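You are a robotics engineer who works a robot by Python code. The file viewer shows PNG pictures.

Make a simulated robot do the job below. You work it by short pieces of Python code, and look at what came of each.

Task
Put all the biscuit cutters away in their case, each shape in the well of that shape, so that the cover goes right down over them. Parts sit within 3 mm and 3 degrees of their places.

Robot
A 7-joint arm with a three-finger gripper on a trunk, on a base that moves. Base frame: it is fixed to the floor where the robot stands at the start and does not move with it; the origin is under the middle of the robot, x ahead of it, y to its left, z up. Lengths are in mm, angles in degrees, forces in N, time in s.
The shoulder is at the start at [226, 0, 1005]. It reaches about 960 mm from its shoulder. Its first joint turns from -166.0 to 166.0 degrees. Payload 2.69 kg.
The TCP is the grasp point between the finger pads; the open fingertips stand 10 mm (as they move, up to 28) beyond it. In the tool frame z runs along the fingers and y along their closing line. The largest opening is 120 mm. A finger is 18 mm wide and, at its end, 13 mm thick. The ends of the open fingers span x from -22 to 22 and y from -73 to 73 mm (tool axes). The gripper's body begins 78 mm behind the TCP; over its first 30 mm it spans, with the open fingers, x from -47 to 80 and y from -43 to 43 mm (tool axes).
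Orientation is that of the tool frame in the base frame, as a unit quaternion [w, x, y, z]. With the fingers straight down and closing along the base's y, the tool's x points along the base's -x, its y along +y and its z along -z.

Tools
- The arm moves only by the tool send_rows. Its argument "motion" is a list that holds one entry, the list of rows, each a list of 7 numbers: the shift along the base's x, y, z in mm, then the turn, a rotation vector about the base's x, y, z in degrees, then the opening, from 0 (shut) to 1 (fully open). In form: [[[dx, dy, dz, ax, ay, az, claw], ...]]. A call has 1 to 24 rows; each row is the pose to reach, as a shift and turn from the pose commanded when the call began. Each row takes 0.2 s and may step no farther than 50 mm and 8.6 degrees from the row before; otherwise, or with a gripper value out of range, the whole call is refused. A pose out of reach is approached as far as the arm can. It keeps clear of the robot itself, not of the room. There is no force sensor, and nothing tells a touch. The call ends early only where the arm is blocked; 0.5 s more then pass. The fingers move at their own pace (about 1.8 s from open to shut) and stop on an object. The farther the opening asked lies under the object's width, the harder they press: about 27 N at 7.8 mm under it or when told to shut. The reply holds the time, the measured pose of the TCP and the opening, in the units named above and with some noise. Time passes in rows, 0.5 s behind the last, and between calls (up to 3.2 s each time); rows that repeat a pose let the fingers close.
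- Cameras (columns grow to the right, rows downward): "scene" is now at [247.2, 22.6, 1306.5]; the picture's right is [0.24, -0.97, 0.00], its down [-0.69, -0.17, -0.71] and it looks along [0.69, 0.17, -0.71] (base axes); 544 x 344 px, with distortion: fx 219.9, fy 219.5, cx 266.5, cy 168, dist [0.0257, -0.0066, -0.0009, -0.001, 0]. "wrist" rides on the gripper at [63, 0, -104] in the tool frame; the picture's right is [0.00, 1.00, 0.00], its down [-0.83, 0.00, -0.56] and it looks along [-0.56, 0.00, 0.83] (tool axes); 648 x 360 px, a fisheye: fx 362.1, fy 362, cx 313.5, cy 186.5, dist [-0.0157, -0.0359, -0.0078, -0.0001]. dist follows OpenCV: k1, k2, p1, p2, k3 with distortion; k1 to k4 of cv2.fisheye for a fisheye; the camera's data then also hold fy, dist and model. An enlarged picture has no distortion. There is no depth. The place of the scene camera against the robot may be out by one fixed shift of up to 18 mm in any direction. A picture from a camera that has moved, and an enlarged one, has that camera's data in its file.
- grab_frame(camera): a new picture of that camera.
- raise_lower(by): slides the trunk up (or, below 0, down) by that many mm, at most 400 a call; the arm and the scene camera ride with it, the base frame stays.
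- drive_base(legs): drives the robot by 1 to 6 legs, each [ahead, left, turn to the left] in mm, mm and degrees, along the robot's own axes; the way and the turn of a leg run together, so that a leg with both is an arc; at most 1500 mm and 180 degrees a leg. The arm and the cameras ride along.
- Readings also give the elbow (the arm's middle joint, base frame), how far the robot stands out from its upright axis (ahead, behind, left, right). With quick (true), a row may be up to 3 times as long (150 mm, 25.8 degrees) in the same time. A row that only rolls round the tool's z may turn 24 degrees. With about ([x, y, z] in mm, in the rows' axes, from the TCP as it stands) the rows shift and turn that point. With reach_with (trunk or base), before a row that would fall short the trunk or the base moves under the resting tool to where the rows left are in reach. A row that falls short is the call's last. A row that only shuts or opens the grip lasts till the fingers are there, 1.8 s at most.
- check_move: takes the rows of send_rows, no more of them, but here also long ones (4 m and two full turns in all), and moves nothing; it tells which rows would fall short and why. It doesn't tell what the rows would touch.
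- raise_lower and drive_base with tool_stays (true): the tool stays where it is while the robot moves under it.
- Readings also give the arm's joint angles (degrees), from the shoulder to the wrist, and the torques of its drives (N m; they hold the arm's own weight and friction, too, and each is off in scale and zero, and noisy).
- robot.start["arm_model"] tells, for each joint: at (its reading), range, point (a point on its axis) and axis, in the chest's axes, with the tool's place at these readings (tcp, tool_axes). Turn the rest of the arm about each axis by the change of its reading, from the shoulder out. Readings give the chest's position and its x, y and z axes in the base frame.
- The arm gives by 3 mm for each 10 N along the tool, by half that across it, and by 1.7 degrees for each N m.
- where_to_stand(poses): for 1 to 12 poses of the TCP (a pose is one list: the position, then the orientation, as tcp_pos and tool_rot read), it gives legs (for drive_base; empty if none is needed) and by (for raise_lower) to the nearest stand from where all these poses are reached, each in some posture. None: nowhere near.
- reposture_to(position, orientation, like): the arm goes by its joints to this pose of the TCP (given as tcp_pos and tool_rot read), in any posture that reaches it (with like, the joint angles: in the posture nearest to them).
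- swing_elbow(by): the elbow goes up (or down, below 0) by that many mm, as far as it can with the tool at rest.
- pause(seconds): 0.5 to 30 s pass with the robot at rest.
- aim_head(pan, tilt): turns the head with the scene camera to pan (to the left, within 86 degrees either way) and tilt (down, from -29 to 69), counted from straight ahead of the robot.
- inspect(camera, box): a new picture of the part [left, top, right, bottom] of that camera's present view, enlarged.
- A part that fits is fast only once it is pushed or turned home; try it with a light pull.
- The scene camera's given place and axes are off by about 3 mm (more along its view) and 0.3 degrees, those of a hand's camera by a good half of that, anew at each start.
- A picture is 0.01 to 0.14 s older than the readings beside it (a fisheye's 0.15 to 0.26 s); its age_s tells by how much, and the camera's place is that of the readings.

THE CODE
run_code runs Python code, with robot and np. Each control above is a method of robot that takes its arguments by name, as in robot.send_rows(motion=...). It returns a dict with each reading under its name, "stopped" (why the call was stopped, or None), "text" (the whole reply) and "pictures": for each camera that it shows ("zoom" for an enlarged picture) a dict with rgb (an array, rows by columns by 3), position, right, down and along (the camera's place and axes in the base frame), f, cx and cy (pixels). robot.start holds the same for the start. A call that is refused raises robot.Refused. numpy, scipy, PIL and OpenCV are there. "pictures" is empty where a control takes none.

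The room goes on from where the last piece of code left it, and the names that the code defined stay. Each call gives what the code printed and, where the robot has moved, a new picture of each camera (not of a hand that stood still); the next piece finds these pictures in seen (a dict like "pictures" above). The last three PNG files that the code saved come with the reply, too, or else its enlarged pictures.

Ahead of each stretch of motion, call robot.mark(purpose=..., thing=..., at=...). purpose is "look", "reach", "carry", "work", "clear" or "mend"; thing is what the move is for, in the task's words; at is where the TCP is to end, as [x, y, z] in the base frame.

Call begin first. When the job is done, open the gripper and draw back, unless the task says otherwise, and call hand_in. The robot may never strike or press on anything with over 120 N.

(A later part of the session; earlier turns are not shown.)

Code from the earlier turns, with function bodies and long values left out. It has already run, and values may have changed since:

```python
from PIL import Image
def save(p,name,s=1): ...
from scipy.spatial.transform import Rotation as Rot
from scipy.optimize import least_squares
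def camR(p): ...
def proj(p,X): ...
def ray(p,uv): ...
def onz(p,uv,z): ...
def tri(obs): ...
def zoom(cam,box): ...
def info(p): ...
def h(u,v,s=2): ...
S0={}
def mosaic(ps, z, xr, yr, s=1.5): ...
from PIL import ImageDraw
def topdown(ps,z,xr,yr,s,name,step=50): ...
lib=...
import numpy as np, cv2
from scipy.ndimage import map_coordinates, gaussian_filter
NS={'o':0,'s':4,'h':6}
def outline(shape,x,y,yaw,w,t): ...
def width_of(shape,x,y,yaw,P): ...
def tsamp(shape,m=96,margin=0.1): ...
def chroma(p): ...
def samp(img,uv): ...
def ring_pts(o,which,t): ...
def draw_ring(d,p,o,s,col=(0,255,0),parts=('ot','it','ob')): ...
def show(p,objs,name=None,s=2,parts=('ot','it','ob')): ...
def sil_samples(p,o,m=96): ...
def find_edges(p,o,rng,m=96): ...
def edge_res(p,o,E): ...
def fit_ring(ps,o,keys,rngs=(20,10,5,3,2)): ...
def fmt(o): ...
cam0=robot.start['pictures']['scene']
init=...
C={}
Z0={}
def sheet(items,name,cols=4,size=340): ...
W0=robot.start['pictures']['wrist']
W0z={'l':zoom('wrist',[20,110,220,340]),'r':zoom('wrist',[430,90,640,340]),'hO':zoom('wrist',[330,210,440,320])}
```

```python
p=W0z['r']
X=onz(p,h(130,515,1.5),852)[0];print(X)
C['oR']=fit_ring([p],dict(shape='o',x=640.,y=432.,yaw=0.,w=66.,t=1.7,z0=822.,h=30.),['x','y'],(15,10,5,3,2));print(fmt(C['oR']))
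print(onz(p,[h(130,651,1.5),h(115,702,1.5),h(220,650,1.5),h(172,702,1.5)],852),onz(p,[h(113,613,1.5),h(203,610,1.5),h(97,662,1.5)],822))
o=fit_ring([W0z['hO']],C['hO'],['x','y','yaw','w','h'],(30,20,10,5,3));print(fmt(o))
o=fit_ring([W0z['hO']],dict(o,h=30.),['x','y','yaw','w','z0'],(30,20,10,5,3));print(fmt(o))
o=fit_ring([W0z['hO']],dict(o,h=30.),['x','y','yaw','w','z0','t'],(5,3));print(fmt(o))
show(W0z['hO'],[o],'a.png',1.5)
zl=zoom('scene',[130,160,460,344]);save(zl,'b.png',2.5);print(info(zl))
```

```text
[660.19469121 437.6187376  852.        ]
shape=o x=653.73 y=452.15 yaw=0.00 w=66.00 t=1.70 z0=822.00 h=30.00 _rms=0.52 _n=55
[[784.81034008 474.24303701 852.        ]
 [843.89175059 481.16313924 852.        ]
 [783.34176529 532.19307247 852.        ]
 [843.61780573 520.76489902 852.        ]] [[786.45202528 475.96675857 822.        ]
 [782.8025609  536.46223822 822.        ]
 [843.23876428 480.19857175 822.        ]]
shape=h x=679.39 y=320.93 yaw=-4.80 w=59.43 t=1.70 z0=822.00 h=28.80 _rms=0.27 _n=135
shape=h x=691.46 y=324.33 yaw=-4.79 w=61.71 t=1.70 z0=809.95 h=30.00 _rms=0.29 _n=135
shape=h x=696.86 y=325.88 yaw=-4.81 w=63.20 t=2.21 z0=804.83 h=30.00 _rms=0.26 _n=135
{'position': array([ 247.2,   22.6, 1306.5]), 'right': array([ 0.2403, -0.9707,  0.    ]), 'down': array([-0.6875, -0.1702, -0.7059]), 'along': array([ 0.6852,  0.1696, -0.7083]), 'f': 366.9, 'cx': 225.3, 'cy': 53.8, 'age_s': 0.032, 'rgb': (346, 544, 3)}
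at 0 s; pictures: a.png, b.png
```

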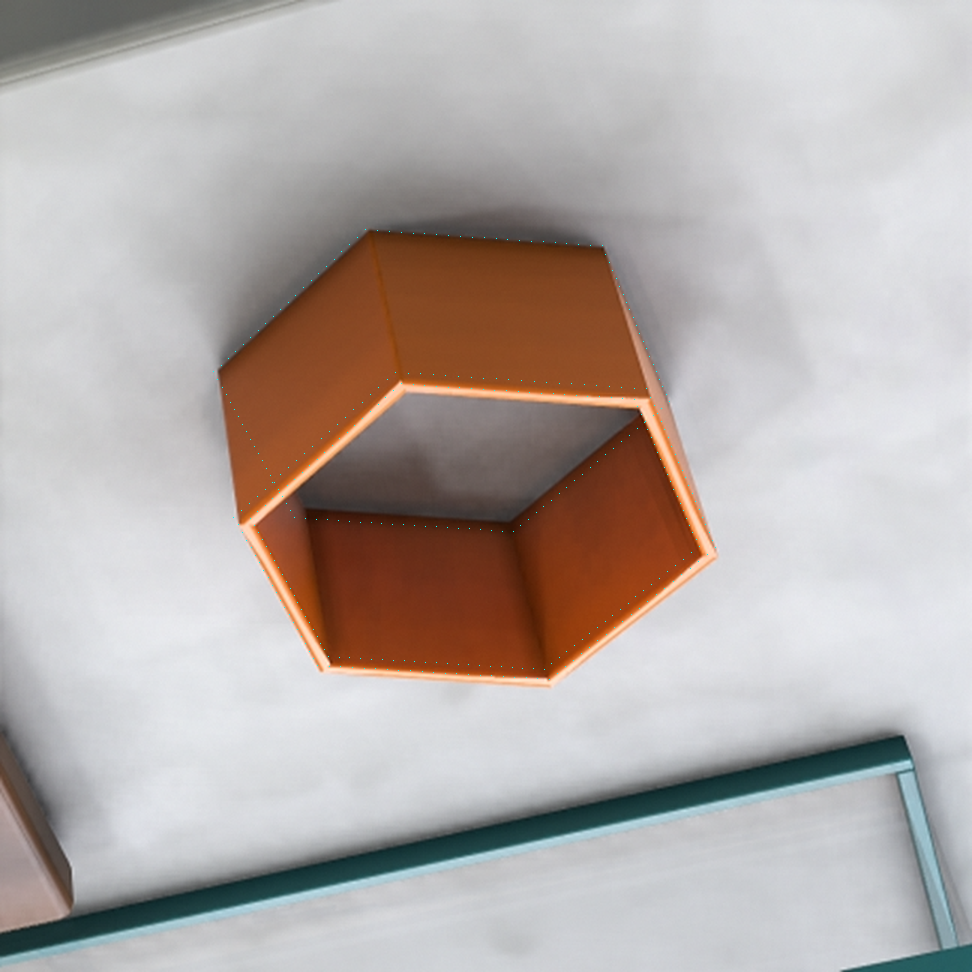

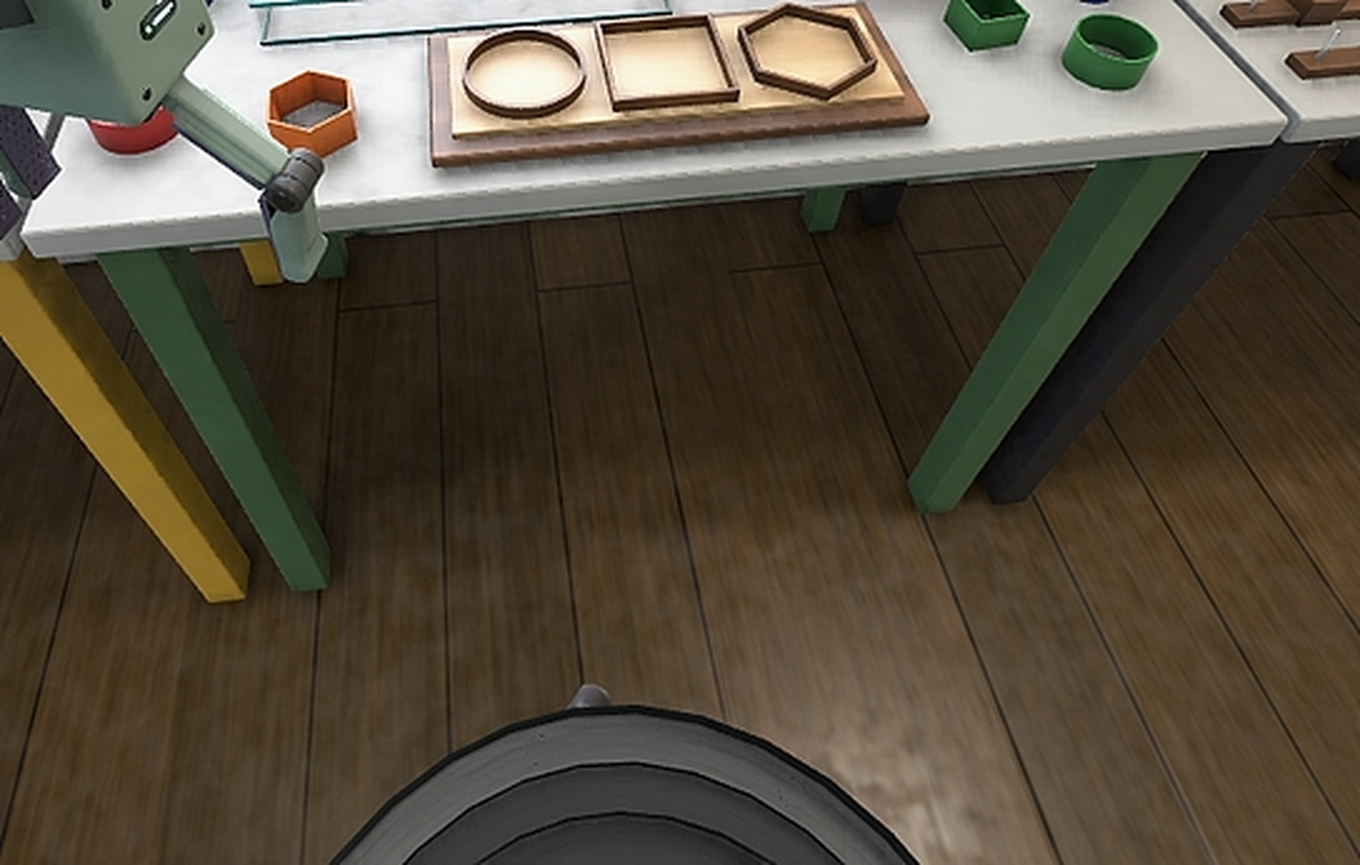

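```python
C['sB']=dict(shape='s',x=812.,y=508.,yaw=4.,w=58.,t=1.7,z0=822.,h=30.)
E1=onz(zl,[h(25,235,2.5),h(1283,122,2.5)],822);print(E1)
d=E1[1]-E1[0];TA=np.degrees(np.arctan2(d[1],d[0]))+90;print(TA)
def T(P):
    P=np.atleast_2d(P);a=np.radians(TA);return np.c_[P[:,0]*np.cos(a)+P[:,1]*np.sin(a),-P[:,0]*np.sin(a)+P[:,1]*np.cos(a)]
def Ti(v,u):
    a=np.radians(TA);return np.array([v*np.cos(a)-u*np.sin(a),v*np.sin(a)+u*np.cos(a)])
print('edge',T(E1))
print('legs',T(onz(zl,[h(328,588,2.5),h(291,591,2.5),h(921,514,2.5),h(952,511,2.5),h(808,232,2.5),h(345,277,2.5)],0)))
for k in C: print(k,T([C[k]['x'],C[k]['y']]).round(0),round(C[k]['w']),round(C[k]['yaw']-TA,1))
def Rtool(psi):
    # fingers down; psi = turn about base z from the start orientation (camera toward -x, closing along y)
    return Rot.from_euler('z',psi,degrees=True)*Rot.from_quat([0,1,0,0])
def quat(R): q=R.as_quat(); return [float(q[3]),float(q[0]),float(q[1]),float(q[2])]
def pose(x,y,z,psi): return [float(x),float(y),float(z)]+quat(Rtool(psi))
wells={'o':(751,177),'s':(786,77),'h':(829,-28)}
def ws(keys):
    P=[pose(C[k]['x'],C[k]['y'],860,20) for k in keys]+[pose(*wells[s],880,20) for s in 'oh']
    r=robot.where_to_stand(poses=P); print(keys,r['text'])
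ws(['oY','hP','oR','oG','sB'])
ws(['oY','oG'])
ws(['hP','oR','oG','sB','sY','oP'])
```

```text
[[ 536.78234571  467.8702938   822.        ]
 [ 860.36564531 -386.06816662  822.        ]]
20.753224532507033
edge [[ 667.74024264  247.30723169]
 [ 667.74024264 -665.8833541 ]]
legs [[ 714.45606816  196.81186463]
 [ 716.5170546   245.98726567]
 [ 714.91583349 -635.90316637]
 [ 713.75044709 -681.53447564]
 [1232.18696294 -632.96468562]
 [1231.1875916   198.71866502]]
hP [[1126.   53.]] 82 22.2
hG [[1151.  -65.]] 65 -16.7
hY [[1113. -272.]] 73 7.5
hB [[ 931. -309.]] 50 -1.4
hR [[ 914. -609.]] 43 -34.6
hO [[746.  59.]] 59 -26.3
sO [[1167. -164.]] 50 -50.3
sP [[1036. -132.]] 75 1.3
sY [[1124. -454.]] 65 8.1
sR [[ 897. -438.]] 83 -7.2
sG [[ 798. -485.]] 42 6.4
oY [[1158. -578.]] 74 -20.8
oO [[1024. -453.]] 50 -20.8
oP [[1010. -571.]] 83 -20.8
oB [[ 845. -605.]] 43 -20.8
oG [[ 745. -563.]] 59 -20.8
oR [[772. 191.]] 66 -20.8
sB [[939. 187.]] 58 -16.8
['oY', 'hP', 'oR', 'oG', 'sB'] legs: [[450.0, 75.0, 0.0], [0.0, 0.0, -30.0]]
by: -100.0
['oY', 'oG'] legs: [[525.0, -150.0, 0.0]]
by: -200.0
['hP', 'oR', 'oG', 'sB', 'sY', 'oP'] legs: [[450.0, -75.0, 0.0], [0.0, 0.0, 30.0]]
by: -100.0
at 0 s; pictures: scene, wrist
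```

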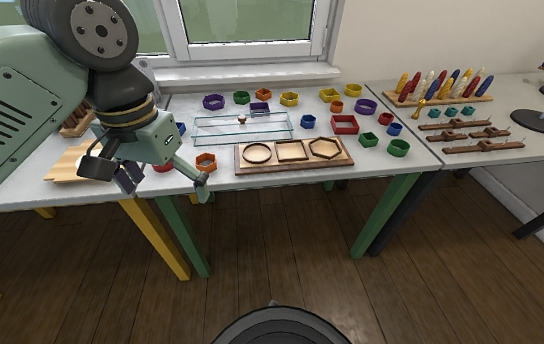

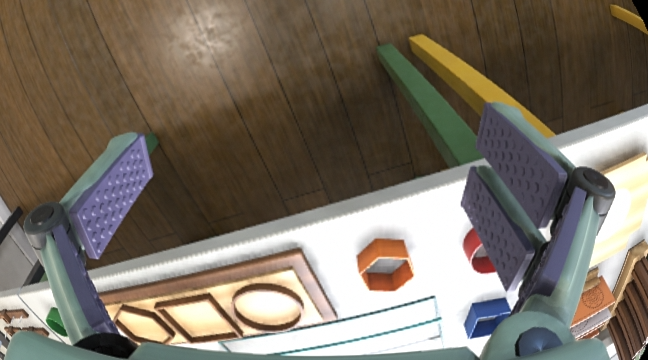

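```python
V0={'sill':zoom('scene',[150,20,390,130]),'cover':zoom('scene',[185,100,305,160]),'left':zoom('scene',[0,60,180,200])}
for s in wells:
    u,v=proj(cam0,[*wells[s],850])[0]; V0[s]=zoom('scene',[u-45,v-28,u+45,v+29])
save(V0['sill'],'a.png',2.5);save(V0['cover'],'b.png',2.5)
AM=robot.start['arm_model']
def fk(q):
    R=np.eye(3);t=np.zeros(3);pts=[]
    for i in range(7):
        a=np.array(AM['axis'][i]);a=a/np.linalg.norm(a);p0=np.array(AM['point'][i]);pts.append(R@p0+t)
        Ri=Rot.from_rotvec(a*np.radians(q[i]-AM['at'][i])).as_matrix(); t=R@(p0-Ri@p0)+t; R=R@Ri
    return R@np.array(AM['tcp'])+t,R@np.array(AM['tool_axes']).T,np.array(pts)
lo,hi=np.array(AM['range']).T
def ik(P,Rm,q0,ez=80):
    def f(q):
        p,R,pts=fk(q); return np.r_[p-P,Rot.from_matrix(R@Rm.T).as_rotvec()*300,(pts[3,2]-ez)*0.01]
    s=least_squares(f,np.clip(q0,lo+.1,hi-.1),bounds=(lo,hi)); return s.x,np.abs(s.fun[:6]).max(),fk(s.x)[2][3]
vs,us=525,-285
for k,xy in list(wells.items())+[(k,(C[k]['x'],C[k]['y'])) for k in ['oY','hP','oR','oG','sB','sO','sG']]:
    v,u=T(xy)[0]
    for z in (865,930):
        q,e,el=ik(np.array([v-vs+100,u-us,z-1005]),Rtool(90).as_matrix(),np.array([-90,100,60,110,50,100,60.]))
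        print(k,z,q.round(0),round(e,1),el.round(0))
```

```text
o 865 [-110.  101.   75.  139.   72.   91.   59.] 0.0 [ 15. 342.  80.]
o 930 [-107.  100.   64.  135.   64.  100.   58.] 0.0 [ 26. 345.  80.]
s 865 [-95. 101.  71. 147.  68.  91.  36.] 2.6 [105. 353.  79.]
s 930 [-92. 100.  59. 143.  59. 100.  34.] 0.0 [115. 352.  80.]
h 865 [-68. 100.  71. 147.  67.  92.   9.] 6.8 [263. 314.  76.]
h 930 [-66. 100.  58. 144.  58. 100.   7.] 0.0 [268. 310.  80.]
oY 865 [  7. 105. 109.  38.  66.  90.  48.] 0.0 [445. -74.  80.]
oY 930 [ 10. 103.  87.  28.  87. 103.  51.] 0.0 [439. -97.  80.]
hP 865 [-50. 104. 105.  43.  69.  90.  99.] 0.0 [350. 249.  80.]
hP 930 [-47. 102.  86.  35.  86. 103. 101.] 0.0 [363. 235.  80.]
oR 865 [-110.  103.   88.   94.   77.   91.  106.] 0.0 [ 11. 341.  80.]
oR 930 [-109.  102.   78.   90.   78.  102.  106.] 0.0 [ 20. 344.  80.]
oG 865 [-15. 102.  79. 130.  74.  91. -26.] 0.0 [448.  60.  80.]
oG 930 [-13. 101.  68. 126.  68. 101. -27.] 0.0 [449.  50.  80.]
sB 865 [-83. 103.  94.  68.  76.  91. 105.] 0.0 [176. 344.  80.]
sB 930 [-81. 102.  82.  64.  82. 102. 106.] 0.0 [187. 342.  80.]
sO 865 [-40. 104.  97.  59.  75.  91.  72.] 0.0 [390. 201.  80.]
sO 930 [-38. 102.  84.  54.  84. 102.  73.] 0.0 [397. 191.  80.]
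sG 865 [-32. 102.  78. 133.  73.  91. -12.] 0.0 [415. 159.  80.]
sG 930 [-30. 101.  67. 129.  67. 101. -13.] 0.0 [419. 150.  80.]
at 0 s; pictures: a.png, b.png
```

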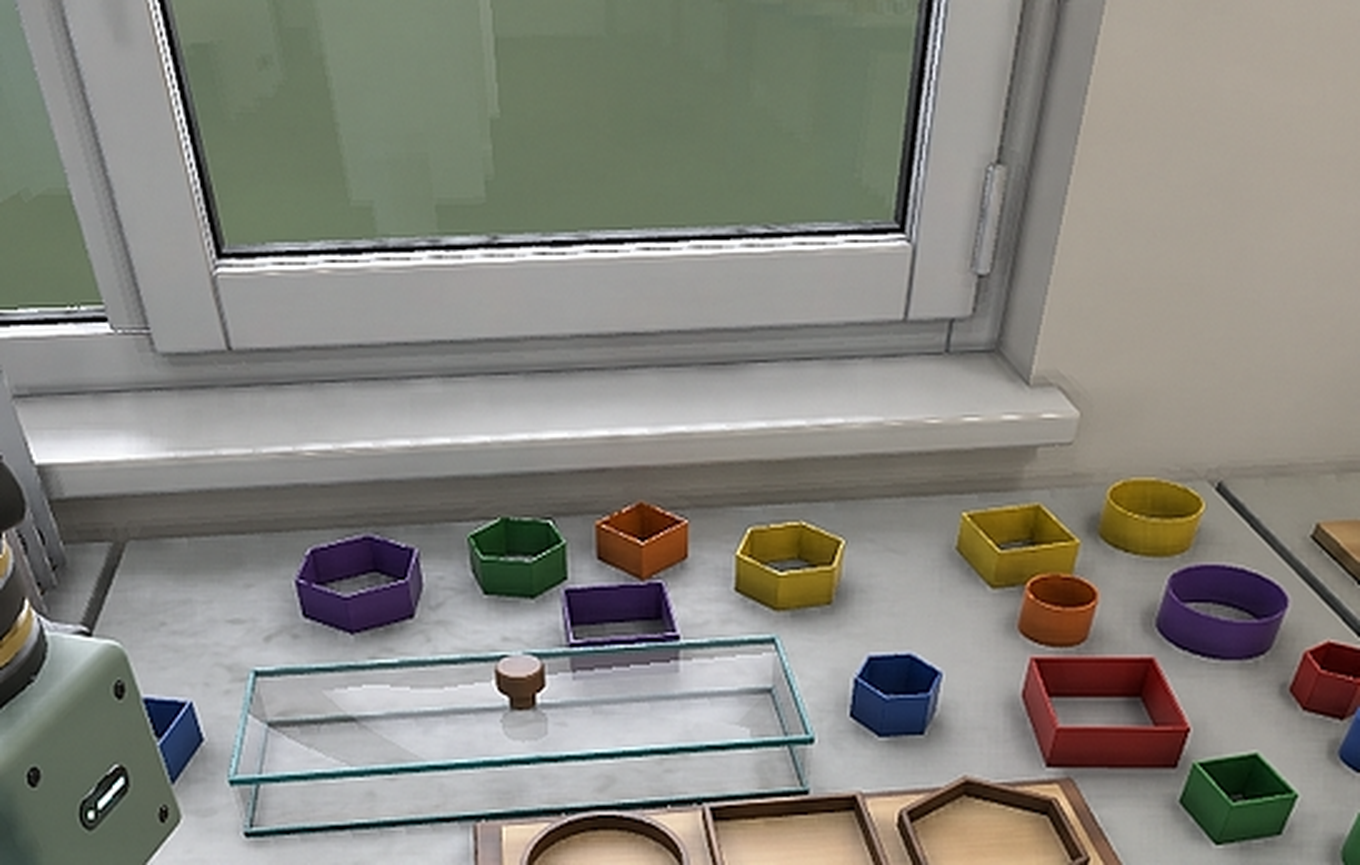

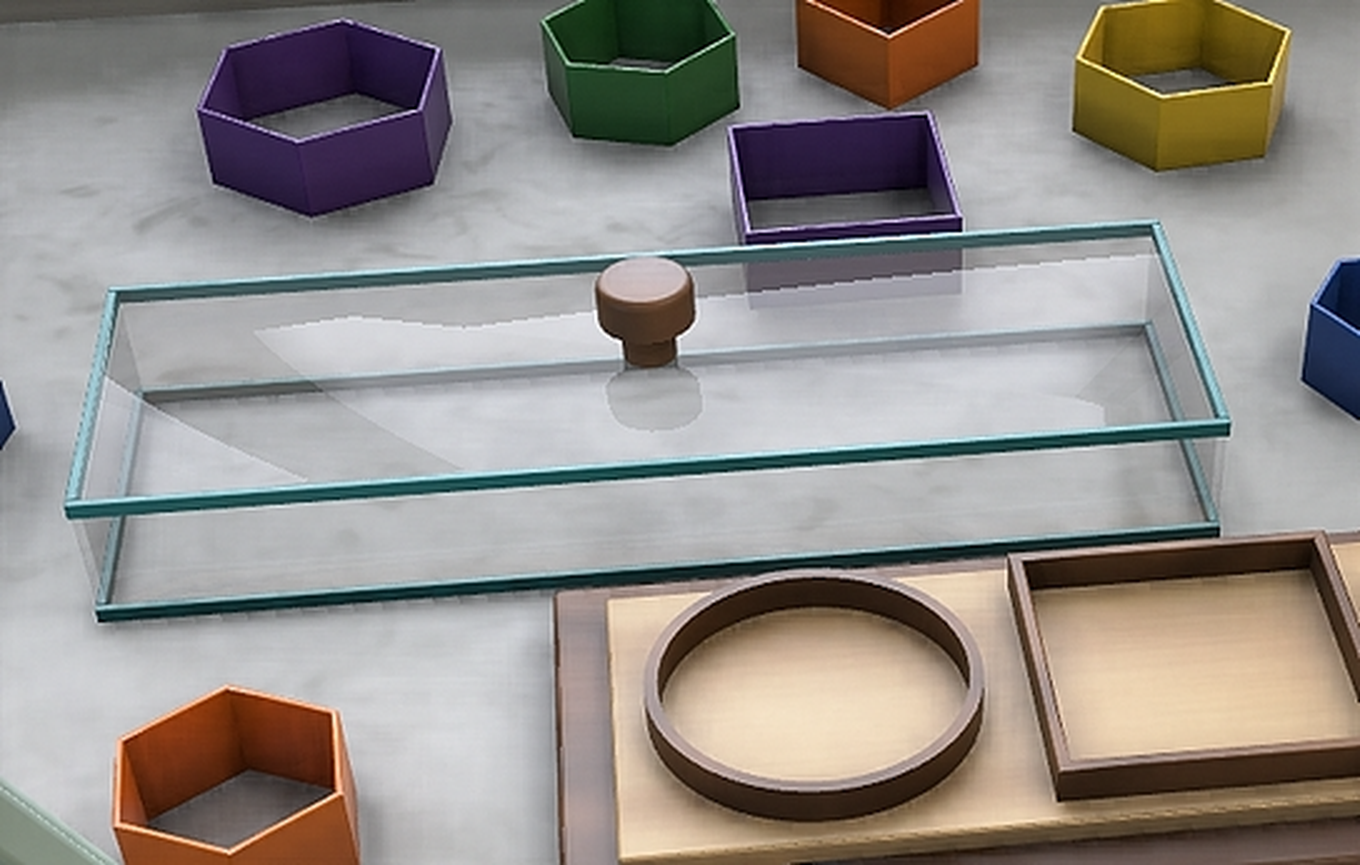

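```python
def leg_to(cur,v,u,head):
    D=Ti(v,u)-np.array(cur[:2]); th=np.radians(head-cur[2]); a=-np.radians(cur[2])-th/2
    L=np.array([[np.cos(a),-np.sin(a)],[np.sin(a),np.cos(a)]])@D/np.sinc(th/2/np.pi)
    return [float(L[0]),float(L[1]),float(head-cur[2])]
leg=leg_to([0,0,0],256,-205,TA);print(leg,Ti(256,-205))
robot.mark(purpose='reach',thing='biscuit cutters',at=[*map(float,Ti(692,29)),1023.])
r=robot.drive_base(legs=[leg]);print(r['text']);last=r
print({k:v for k,v in r.items() if k not in('text','pictures')})
```

```text
[290.3217185796711, -156.39064275611642, 20.753224532507033] [ 312.02996036 -100.98665177]
time: 2.4
tcp_pos: [634.7, 272.3, 1022.4]
tool_rot: [0.0, -0.178, 0.984, 0.0]
gripper_width: 119.9
joint angles: [-109.5, 99.8, 51.0, 123.2, 57.9, 115.2, 155.5]
joint torques: [2.22, 14.61, -7.7, -4.62, 0.11, 0.24, -0.08]
elbow: [314.1, 262.2, 1087.0]
trunk travel left (down, up): [-582.0, 31.0]
robot x, y, heading: [306.8, -98.2, 20.7]
stands out: [485.0, 306.0, 413.0, 306.0]
chest position: [426.8, -57.7, 1004.1]
chest axes: [[0.9363, 0.3513, -0.0002], [-0.3513, 0.9363, 0.0], [0.0001, 0.0001, 1.0]]
head pan, tilt: [13.9, 45.1]
{'stopped': None, 'time': 2.4, 'tcp_pos': [634.7, 272.3, 1022.4], 'tool_rot': [0.0, -0.178, 0.984, 0.0], 'gripper_width': 119.9, 'joint angles': [-109.5, 99.8, 51.0, 123.2, 57.9, 115.2, 155.5], 'joint torques': [2.22, 14.61, -7.7, -4.62, 0.11, 0.24, -0.08], 'elbow': [314.1, 262.2, 1087.0], 'trunk travel left (down, up)': [-582.0, 31.0], 'robot x, y, heading': [306.8, -98.2, 20.7], 'stands out': [485.0, 306.0, 413.0, 306.0], 'chest position': [426.8, -57.7, 1004.1], 'chest axes': [[0.9363, 0.3513, -0.0002], [-0.3513, 0.9363, 0.0], [0.0001, 0.0001, 1.0]], 'head pan, tilt': [13.9, 45.1]}
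at 2 s; pictures: scene, wrist
```

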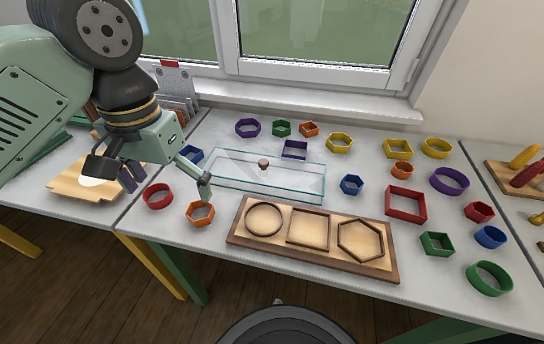

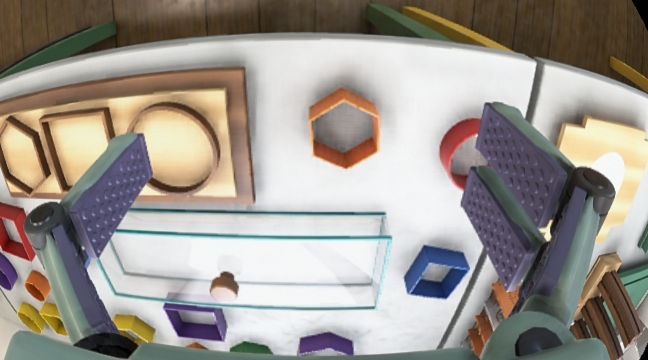

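```python
for i in range(5):
    g=robot.grab_frame(camera='wrist');p=g['pictures']['wrist'];print(g.get('time'),g.get('tcp_pos'),g.get('tool_rot'),p['position'],p['right'],p['along'],p['age_s'])
print(g['text'])
for i in range(2):
    g=robot.grab_frame(camera='scene');p=g['pictures']['scene'];print(p['position'],p['right'],p['along'])
cam1=p;W1=seen['wrist']
def zoom_at(cam,p,X,half):
    u,v=proj(p,X)[0]; H,W=p['rgb'].shape[:2]
    hx,hy=half; u=np.clip(u,hx,W-hx);v=np.clip(v,hy,H-hy)
    return zoom(cam,[u-hx,v-hy,u+hx,v+hy])
Z1={k:zoom_at('scene',cam1,[o['x'],o['y'],838],(45,29)) for k,o in C.items()}
V1={s:zoom_at('scene',cam1,[*wells[s],850],(52,33)) for s in wells}
V1['cover']=zoom('scene',[195,135,340,215]);V1['sill']=zoom('scene',[170,50,470,170])
sheet([(k,Z1[k],C[k]) for k in C],'a.png',cols=5,size=300)
save(V1['sill'],'b.png',2.5)
```

```text
None None None [ 575.7  248.7 1127.7] [-3.552e-01  9.348e-01  5.000e-04] [ 0.5201  0.1981 -0.8308] 0.204
None None None [ 575.7  248.7 1127.7] [-3.552e-01  9.348e-01  5.000e-04] [ 0.5201  0.1981 -0.8308] 0.204
None None None [ 575.7  248.7 1127.7] [-3.552e-01  9.348e-01  5.000e-04] [ 0.5201  0.1981 -0.8308] 0.204
None None None [ 575.7  248.7 1127.7] [-3.552e-01  9.348e-01  5.000e-04] [ 0.5201  0.1981 -0.8308] 0.204
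None None None [ 575.7  248.7 1127.7] [-3.552e-01  9.348e-01  5.000e-04] [ 0.5201  0.1981 -0.8308] 0.204
taken
[ 532.6    6.2 1306.4] [ 0.566  -0.8244  0.    ] [ 0.5819  0.3994 -0.7084]
[ 532.6    6.2 1306.4] [ 0.566  -0.8244  0.    ] [ 0.5819  0.3994 -0.7084]
at 2 s; pictures: a.png, b.png
```

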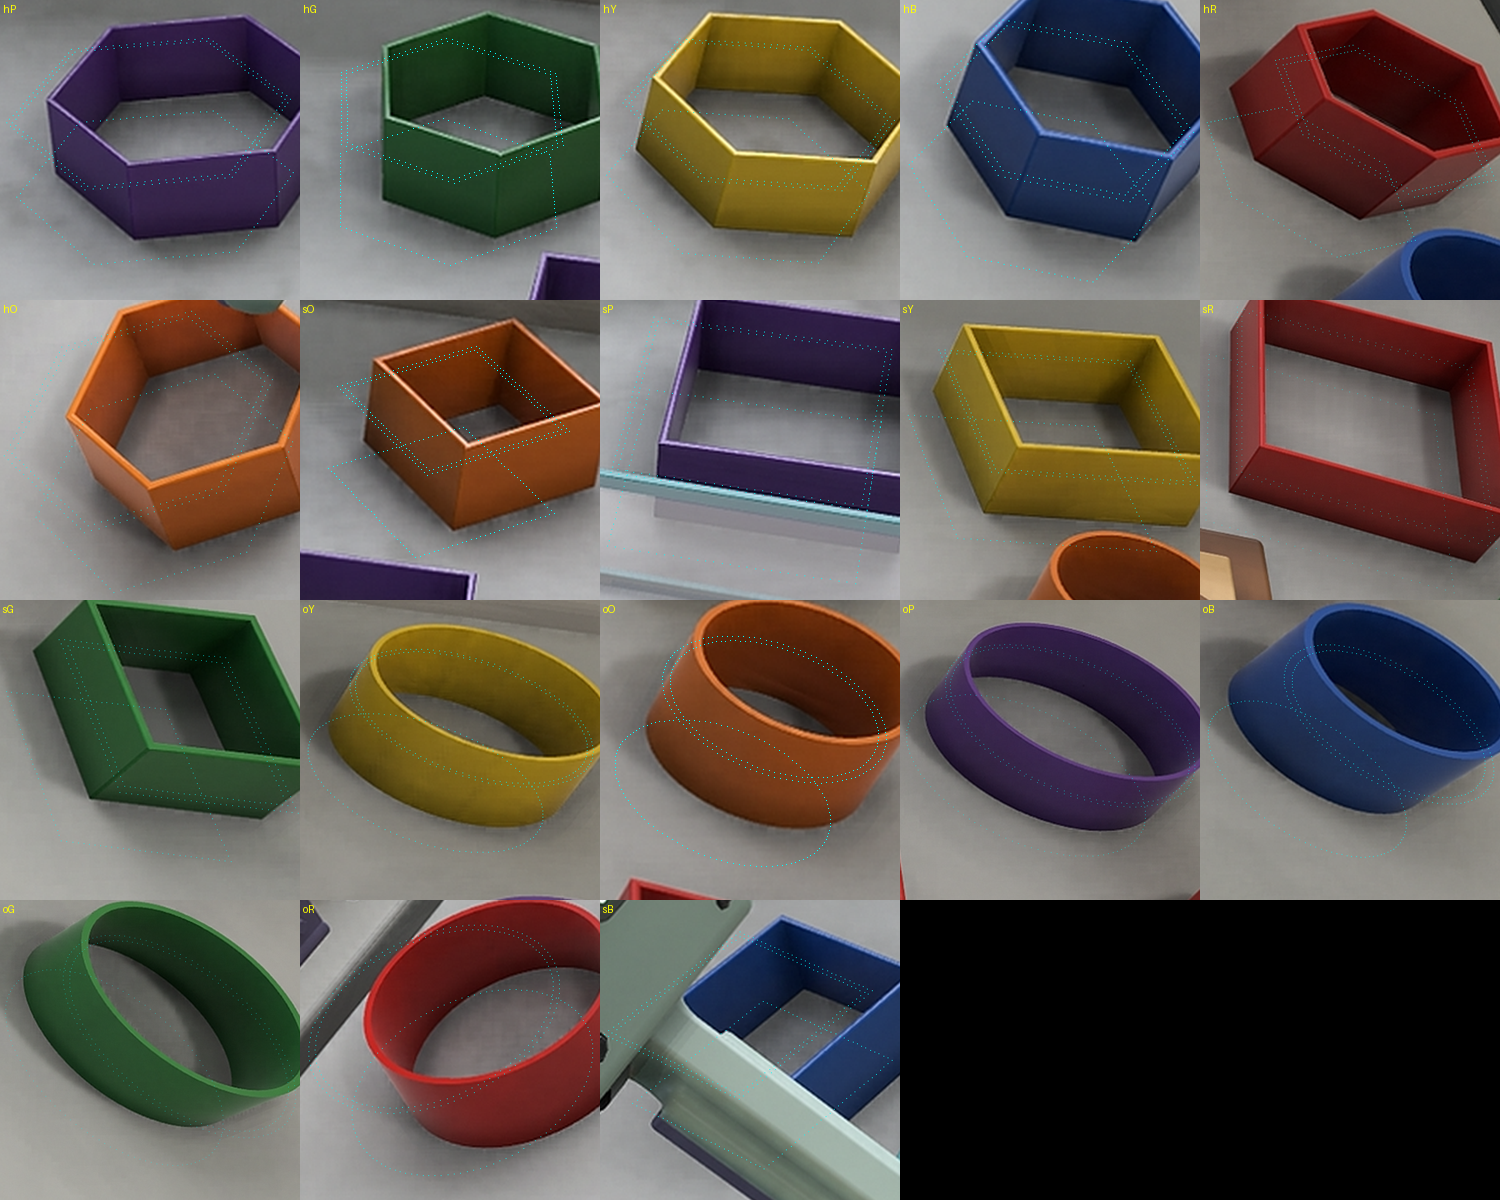

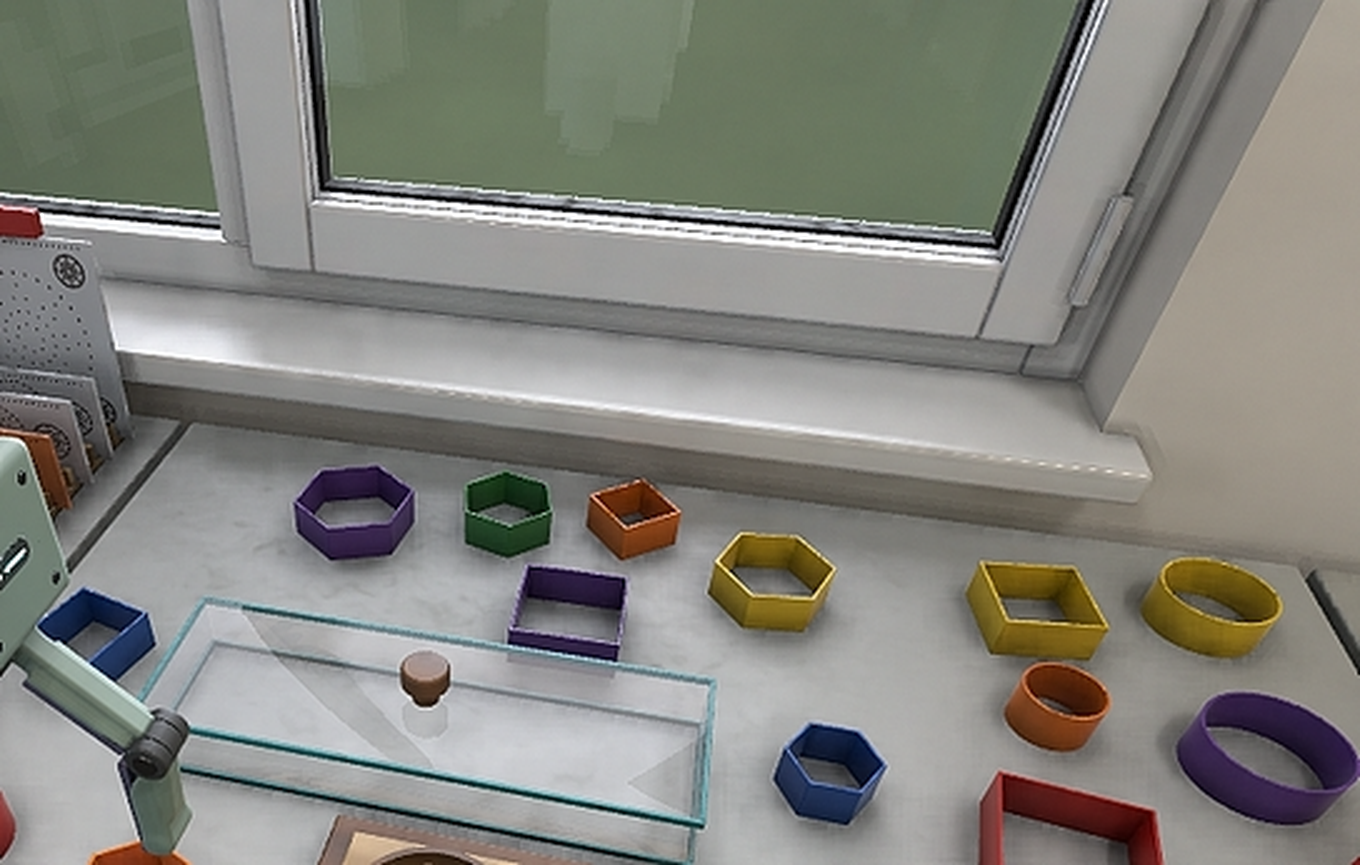

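```python
C1={}
def coarse(p,o,R=24,step=2):
    # search x,y by chroma inside minus outside the silhouette
    ch=chroma(p);best=(-1e9,0,0);S=sil_samples(p,o,48);Xs=[];ns=[]
    for wh,t in S:
        if len(t)==0: continue
        X,N,Tn=ring_pts(o,wh,t);uv=proj(p,X);tt=proj(p,X+Tn*.1)-uv;tt/=np.linalg.norm(tt,axis=1)[:,None];n=np.c_[tt[:,1],-tt[:,0]]
        n*=(np.sign(((proj(p,X+N*.1)-uv)*n).sum(1))*(1 if wh[0]=='o' else -1))[:,None];Xs.append(X);ns.append(n)
    X=np.vstack(Xs);n=np.vstack(ns);pxmm=np.linalg.norm(proj(p,X[:1]+p['right'])-proj(p,X[:1]));k=max(2,pxmm*step*.8)
    for dx in np.arange(-R,R+.1,step):
        for dy in np.arange(-R,R+.1,step):
            uv=proj(p,X+[dx,dy,0]);sc=np.clip(samp(ch,uv-n*k)-samp(ch,uv+n*k),-.3,.3).mean()
            if sc>best[0]:best=(sc,dx,dy)
    return dict(o,x=o['x']+best[1],y=o['y']+best[2])
for k in C:
    o=coarse(Z1[k],C[k]);C1[k]=fit_ring([Z1[k]],o,['x','y','yaw','w'],(6,4,3,2));print(k,fmt(C1[k]),round(C1[k]['x']-C[k]['x'],1),round(C1[k]['y']-C[k]['y'],1))
W1z={k:zoom_at('wrist',W1,[C1[k]['x'],C1[k]['y'],838],(55,55)) for k in ['hO','oR','sB','sP']}
CW1={}
for k,p in W1z.items():
    o=coarse(p,C1[k]);CW1[k]=fit_ring([p],o,['x','y','yaw','w'],(12,8,4,3));print(k,fmt(CW1[k]))
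sheet([(k,Z1[k],C1[k]) for k in C]+[(k,W1z[k],CW1[k]) for k in W1z],'a.png',cols=6,size=250)
W1z['case']=zoom('wrist',[0,55,270,230]);save(W1z['case'],'b.png',2)
```

```text
hP shape=h x=1051.64 y=445.19 yaw=43.02 w=82.10 t=1.70 z0=822.00 h=30.00 _rms=0.50 _n=149 17.8 -2.9
hG shape=h x=1118.12 y=344.04 yaw=4.74 w=66.33 t=1.70 z0=822.00 h=30.00 _rms=0.51 _n=126 18.5 -2.9
hY shape=h x=1155.22 y=136.42 yaw=28.18 w=74.17 t=1.70 z0=822.00 h=30.00 _rms=0.50 _n=148 17.6 -3.5
hB shape=h x=998.22 y=38.07 yaw=19.37 w=51.47 t=1.70 z0=822.00 h=30.00 _rms=0.26 _n=145 17.8 -3.4
hR shape=h x=1087.42 y=-250.06 yaw=-13.58 w=43.75 t=1.70 z0=822.00 h=30.00 _rms=0.03 _n=96 17.4 -4.6
hO shape=h x=694.16 y=316.78 yaw=-4.85 w=59.39 t=1.70 z0=822.00 h=30.00 _rms=0.26 _n=147 17.2 -3.2
sO shape=s x=1168.00 y=256.93 yaw=-29.52 w=50.15 t=1.70 z0=822.00 h=30.00 _rms=0.04 _n=116 18.2 -3.2
sP shape=s x=1033.45 y=238.28 yaw=21.66 w=75.46 t=1.70 z0=822.00 h=30.00 _rms=0.49 _n=101 18.4 -5.6
sY shape=s x=1231.33 y=-31.14 yaw=28.55 w=67.21 t=1.70 z0=822.00 h=30.00 _rms=0.26 _n=140 19.2 -4.9
sR shape=s x=1011.23 y=-95.88 yaw=13.44 w=83.35 t=1.70 z0=822.00 h=30.00 _rms=0.25 _n=165 17.5 -4.1
sG shape=s x=935.32 y=-175.40 yaw=27.19 w=43.67 t=1.70 z0=822.00 h=30.00 _rms=0.22 _n=134 17.8 -4.8
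oY shape=o x=1306.96 y=-134.54 yaw=0.00 w=75.38 t=1.70 z0=822.00 h=30.00 _rms=0.32 _n=133 19.5 -4.5
oO shape=o x=1137.51 y=-64.66 yaw=0.00 w=51.69 t=1.70 z0=822.00 h=30.00 _rms=0.24 _n=117 19.1 -3.9
oP shape=o x=1164.54 y=-180.58 yaw=0.00 w=83.48 t=1.70 z0=822.00 h=30.00 _rms=0.26 _n=146 18.2 -4.5
oB shape=o x=1021.69 y=-271.32 yaw=0.00 w=43.83 t=1.70 z0=822.00 h=30.00 _rms=0.26 _n=99 17.4 -4.4
oG shape=o x=912.40 y=-267.28 yaw=0.00 w=59.70 t=1.70 z0=822.00 h=30.00 _rms=0.28 _n=142 16.6 -4.5
oR shape=o x=668.80 y=448.17 yaw=0.00 w=67.26 t=1.70 z0=822.00 h=30.00 _rms=0.25 _n=148 15.1 -4.0
sB shape=s x=825.12 y=502.17 yaw=5.37 w=59.00 t=1.70 z0=822.00 h=30.00 _rms=0.24 _n=98 13.1 -5.8
hO shape=h x=691.46 y=321.84 yaw=-5.18 w=59.31 t=1.70 z0=822.00 h=30.00 _rms=0.25 _n=146
oR shape=o x=667.27 y=453.65 yaw=0.00 w=67.27 t=1.70 z0=822.00 h=30.00 _rms=0.36 _n=73
sB shape=s x=825.71 y=507.65 yaw=4.90 w=59.52 t=1.70 z0=822.00 h=30.00 _rms=0.46 _n=139
sP shape=s x=1029.59 y=241.23 yaw=21.52 w=75.24 t=1.70 z0=822.00 h=30.00 _rms=0.24 _n=114
at 2 s; pictures: a.png, b.png
```

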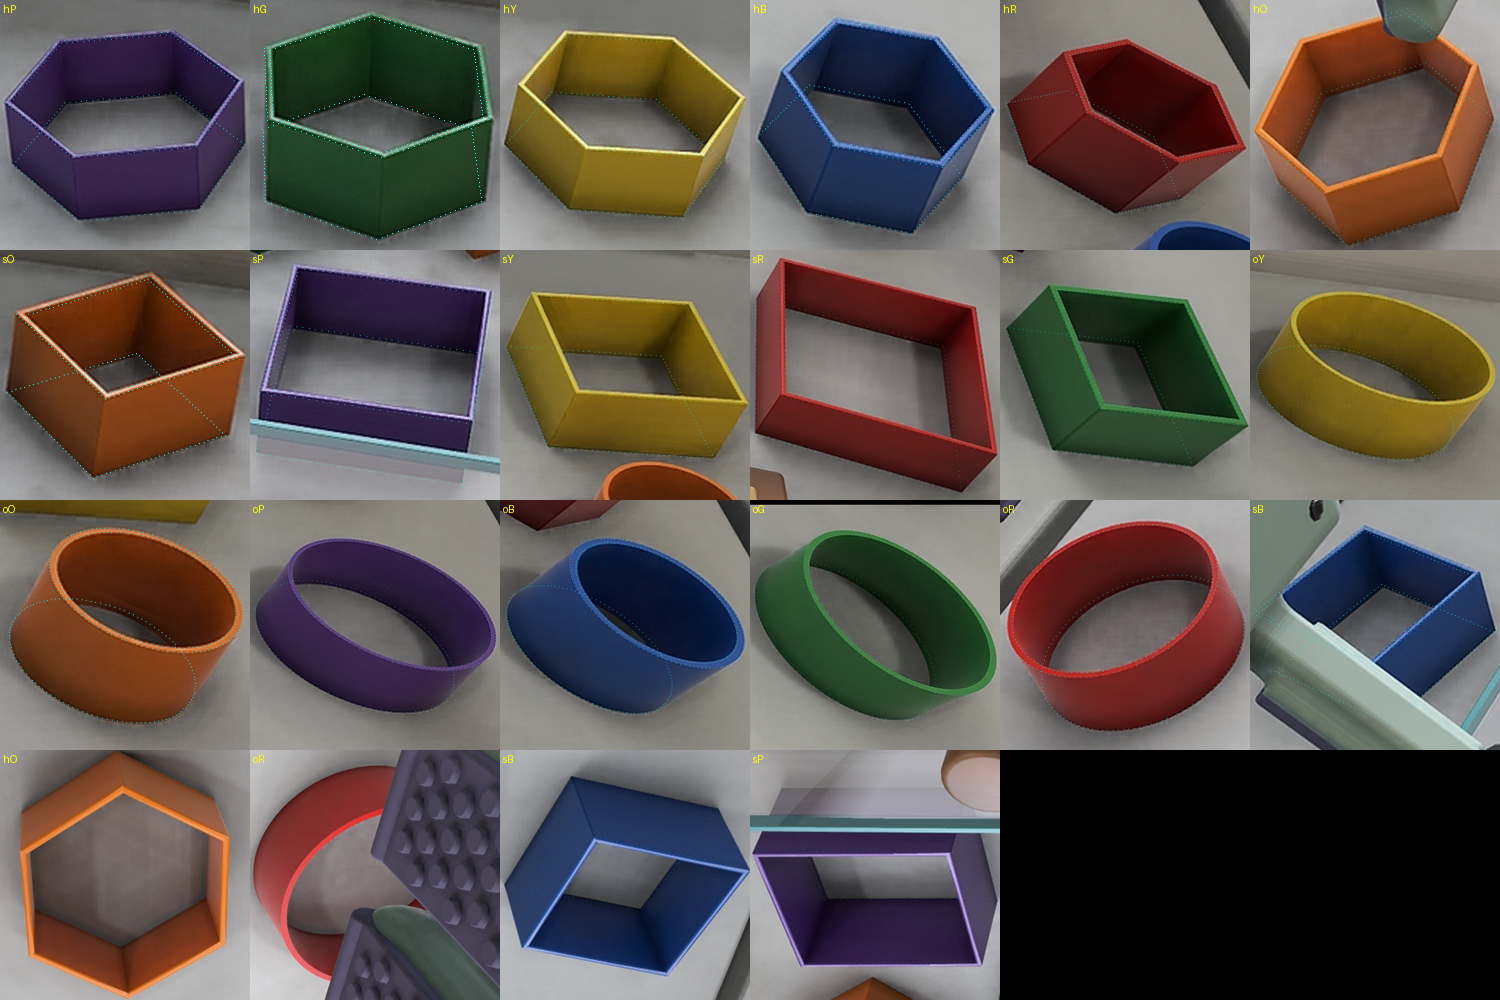

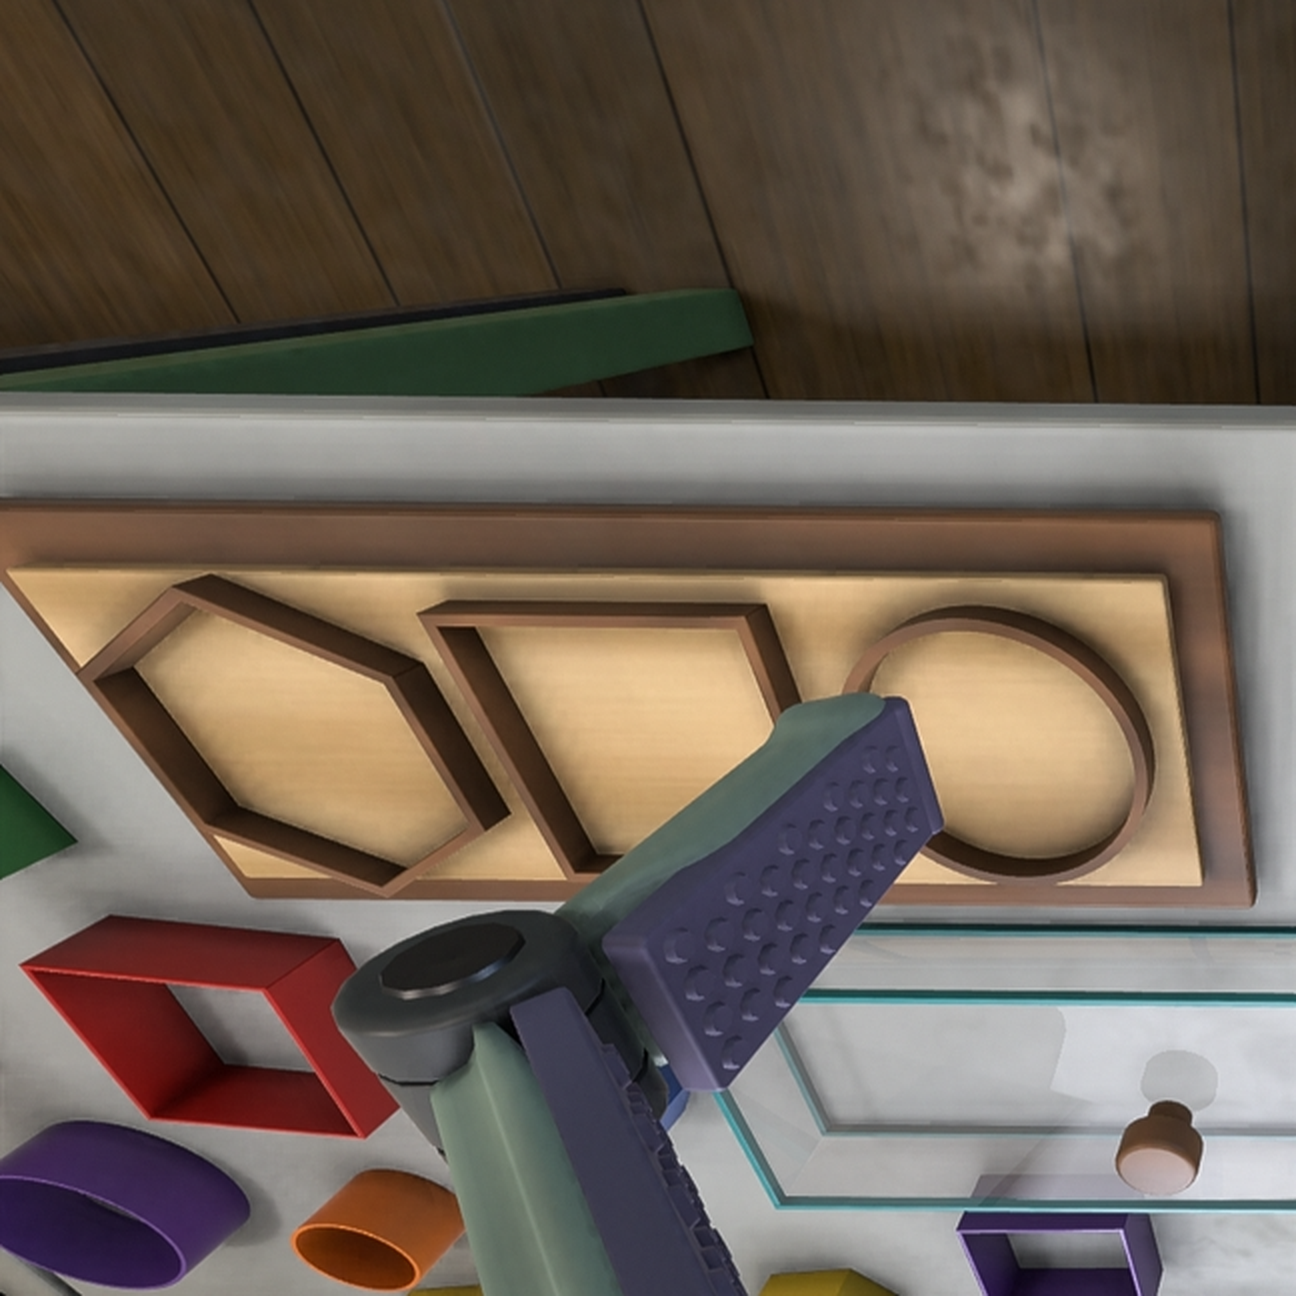

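```python
save(V1['cover'],'a.png',2.5)
print('sill',[ (T(tri([(V0['sill'],h(*a_,2.5)),(V1['sill'],h(*b_,2.5))])[0]).round(0),tri([(V0['sill'],h(*a_,2.5)),(V1['sill'],h(*b_,2.5))])[0][2].round(0)) for a_,b_ in [((1079,413),(1152,472)),((1073,442),(1138,500)),((1032,384),(1105,431)),((1218,482),(1302,566)),((972,318),(1057,345))]])
def rect_pts(c,yaw,a,b,step=3):
    xs=np.linspace(-a/2,a/2,int(a/step)+2);ys=np.linspace(-b/2,b/2,int(b/step)+2)
    P=np.r_[np.c_[xs,np.full_like(xs,b/2)],np.c_[xs,np.full_like(xs,-b/2)],np.c_[np.full_like(ys,a/2),ys],np.c_[np.full_like(ys,-a/2),ys]]
    t=np.radians(yaw);return P@np.array([[np.cos(t),np.sin(t)],[-np.sin(t),np.cos(t)]])+c
cc=onz(V0['cover'],[h(100,620,2.5),h(1219,535,2.5),h(1147,322,2.5),h(146,392,2.5)],822)+[17.8,-3.6,0];print(T(cc))
cov_pts=rect_pts(cc[:,:2].mean(0),TA,np.linalg.norm(cc[0]-cc[3])+6,np.linalg.norm(cc[0]-cc[1])+4)
case_pts=rect_pts(np.array(wells['s'])+[19,-6],TA,112,335)
from scipy.spatial.distance import cdist
def finger_pts(x,y,psi,op):
    P=np.r_[rect_pts([0,op/2+6.5],0,44,13),rect_pts([0,-op/2-6.5],0,18,13)]
    return np.c_[P,np.zeros(len(P))]@Rtool(psi).as_matrix().T[:,:2]+[x,y]
order=['sG','sO','sB','sY','sP','sR','hR','hB','hO','hG','hY','hP','oB','oO','oG','oR','oY','oP']
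def options(k,CC,left):
    o=CC[k];n=NS[o['shape']];obs={j:outline(CC[j]['shape'],CC[j]['x'],CC[j]['y'],CC[j]['yaw'],CC[j]['w'],np.arange(120)/120)[0] for j in left if j!=k}
    obs['cover']=cov_pts;obs['case']=case_pts;out=[]
    cand=np.arange(0,200,15.) if n==0 else [a for a in (o['yaw']-TA+90+360/n*np.arange(-6,7)) if -15<a<215]
    for a in cand:
        F=finger_pts(o['x'],o['y'],a+TA,o['w']+14);ds={j:cdist(F,P).min() for j,P in obs.items()};j=min(ds,key=ds.get);out.append(f'{a:.0f}:{ds[j]:.0f}{j}')
    return out
for i,k in enumerate(order): print(k,T([C1[k]['x'],C1[k]['y']])[0].round(0),options(k,C1,order[i:]))
```

```text
sill [(array([[1321., -574.]]), np.float64(857.0)), (array([[1317., -573.]]), np.float64(832.0)), (array([[1350., -538.]]), np.float64(873.0)), (array([[1339., -735.]]), np.float64(777.0)), (array([[1451., -508.]]), np.float64(896.0))]
[[ 867.06651321  101.282571  ]
 [ 867.75423146 -243.81598822]
 [ 989.40227698 -243.30659366]
 [ 987.7855858    99.26390964]]
sG [ 812. -495.] ['6:31oG', '96:12sR', '186:20oG']
sO [1183. -174.] ['40:17hG', '130:34hY']
sB [950. 177.] ['75:53cover', '165:21cover']
sY [1140. -465.] ['8:36oY', '98:19oO', '188:36oY']
sP [1051. -143.] ['1:37cover', '91:2cover', '181:38cover']
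sR [ 912. -448.] ['-7:42hB', '83:37case', '173:44hB']
hR [ 928. -619.] ['-4:30oP', '56:0oB', '116:0oB', '176:32oB']
hB [ 947. -318.] ['29:21cover', '89:49cover', '149:28cover', '209:27cover']
hO [761.  50.] ['4:47oR', '64:55cover', '124:55case', '184:50oR']
hG [1167.  -74.] ['14:21hP', '74:43hP', '134:50hP', '194:21hP']
hY [1129. -282.] ['37:85cover', '97:81cover', '157:119oO']
hP [1141.   44.] ['-8:133cover', '52:88cover', '112:85cover', '172:120cover']
oB [ 859. -616.] ['0:49oG', '15:39oG', '30:33oG', '45:33oG', '60:37oG', '75:37oG', '90:32oG', '105:33oG', '120:40oG', '135:49oG', '150:58oG', '165:67oG', '180:62oG', '195:51oG']
oO [1041. -464.] ['0:31oP', '15:32oP', '30:38oP', '45:48oP', '60:59oP', '75:66oP', '90:56oP', '105:46oP', '120:35oP', '135:28oP', '150:27oP', '165:30oP', '180:30oP', '195:27oP']
oG [ 758. -573.] ['0:137case', '15:133case', '30:133case', '45:136case', '60:143case', '75:153case', '90:165case', '105:165case', '120:154case', '135:145case', '150:139case', '165:136case', '180:137case', '195:136case']
oR [784. 182.] ['0:76cover', '15:65cover', '30:59cover', '45:59cover', '60:59cover', '75:65cover', '90:75cover', '105:88cover', '120:100cover', '135:100cover', '150:88cover', '165:76cover', '180:64cover', '195:56cover']
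oY [1174. -589.] ['0:91oP', '15:79oP', '30:65oP', '45:53oP', '60:47oP', '75:47oP', '90:50oP', '105:46oP', '120:48oP', '135:57oP', '150:70oP', '165:83oP', '180:96oP', '195:92oP']
oP [1025. -582.] ['0:215case', '15:209case', '30:208case', '45:211case', '60:208case', '75:209case', '90:216case', '105:228case', '120:243case', '135:256case', '150:254case', '165:239case', '180:226case', '195:216case']
at 2 s; pictures: a.png
```

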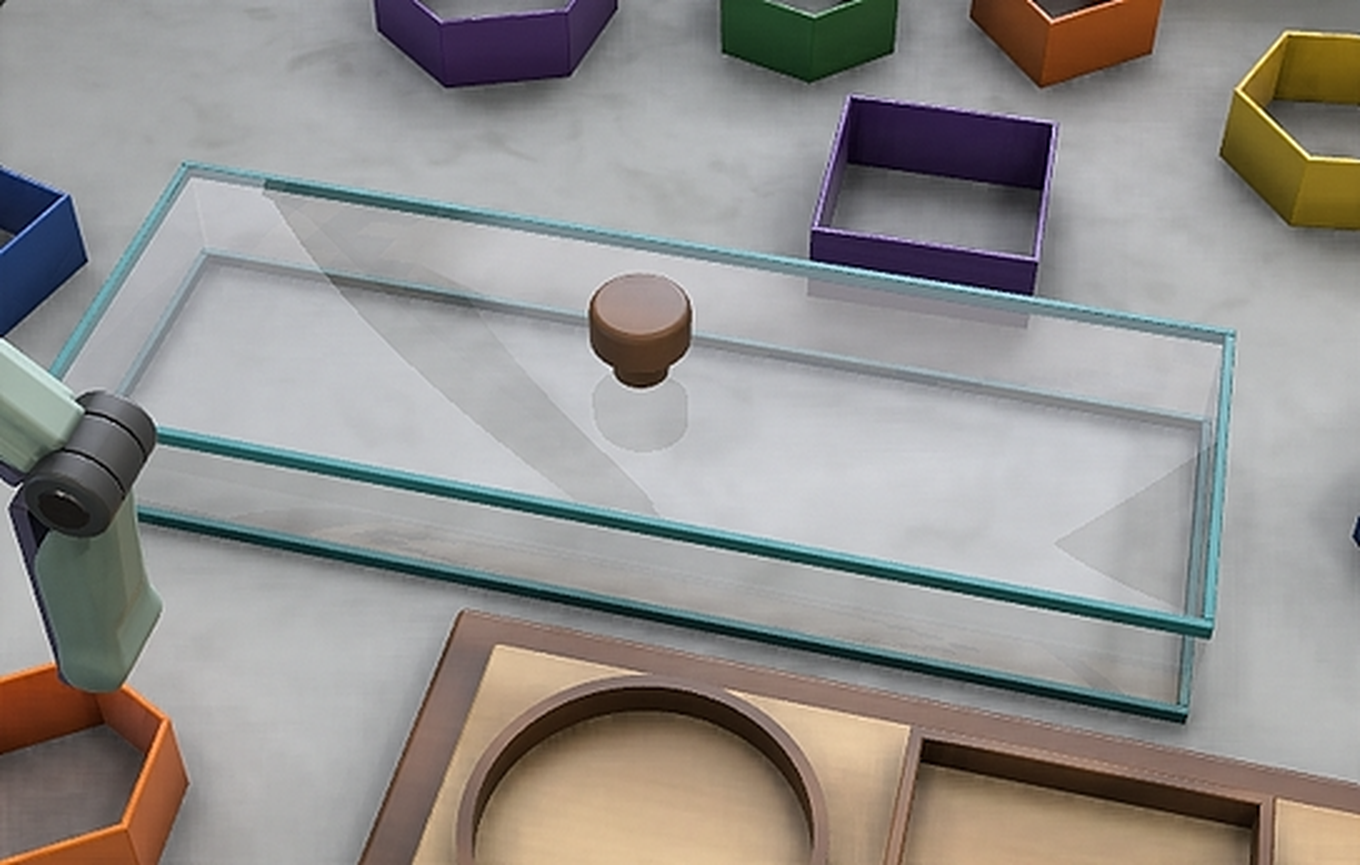

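```python
s1leg=zoom('scene',[160,270,250,327]);w1leg=zoom('wrist',[350,0,440,60])
im0=Image.fromarray(W0['rgb']).crop((360,20,450,80)).resize((900,600),Image.BICUBIC);im0.save('a.png')
save(w1leg,'b.png',1.5);save(s1leg,'c.png',2)
print(T(onz(W1z['case'],[h(737,289),h(753,343)],0)),T(onz(zl,[h(921,514,2.5),h(907,484,2.5)],0)))
print(robot.check_move(motion=[[[0,-100,0,0,0,0,1]]]))
```

```text
[[ 705.82674258 -642.83089918]
 [ 753.53108641 -644.72688496]] [[ 714.91583349 -635.90316637]
 [ 759.36211172 -632.78753623]]
{'stopped': None, 'text': 'every row is in reach', 'every row is in reach': '', 'pictures': {}}
at 2 s; pictures: scene, wrist, a.png, b.png, c.png
```

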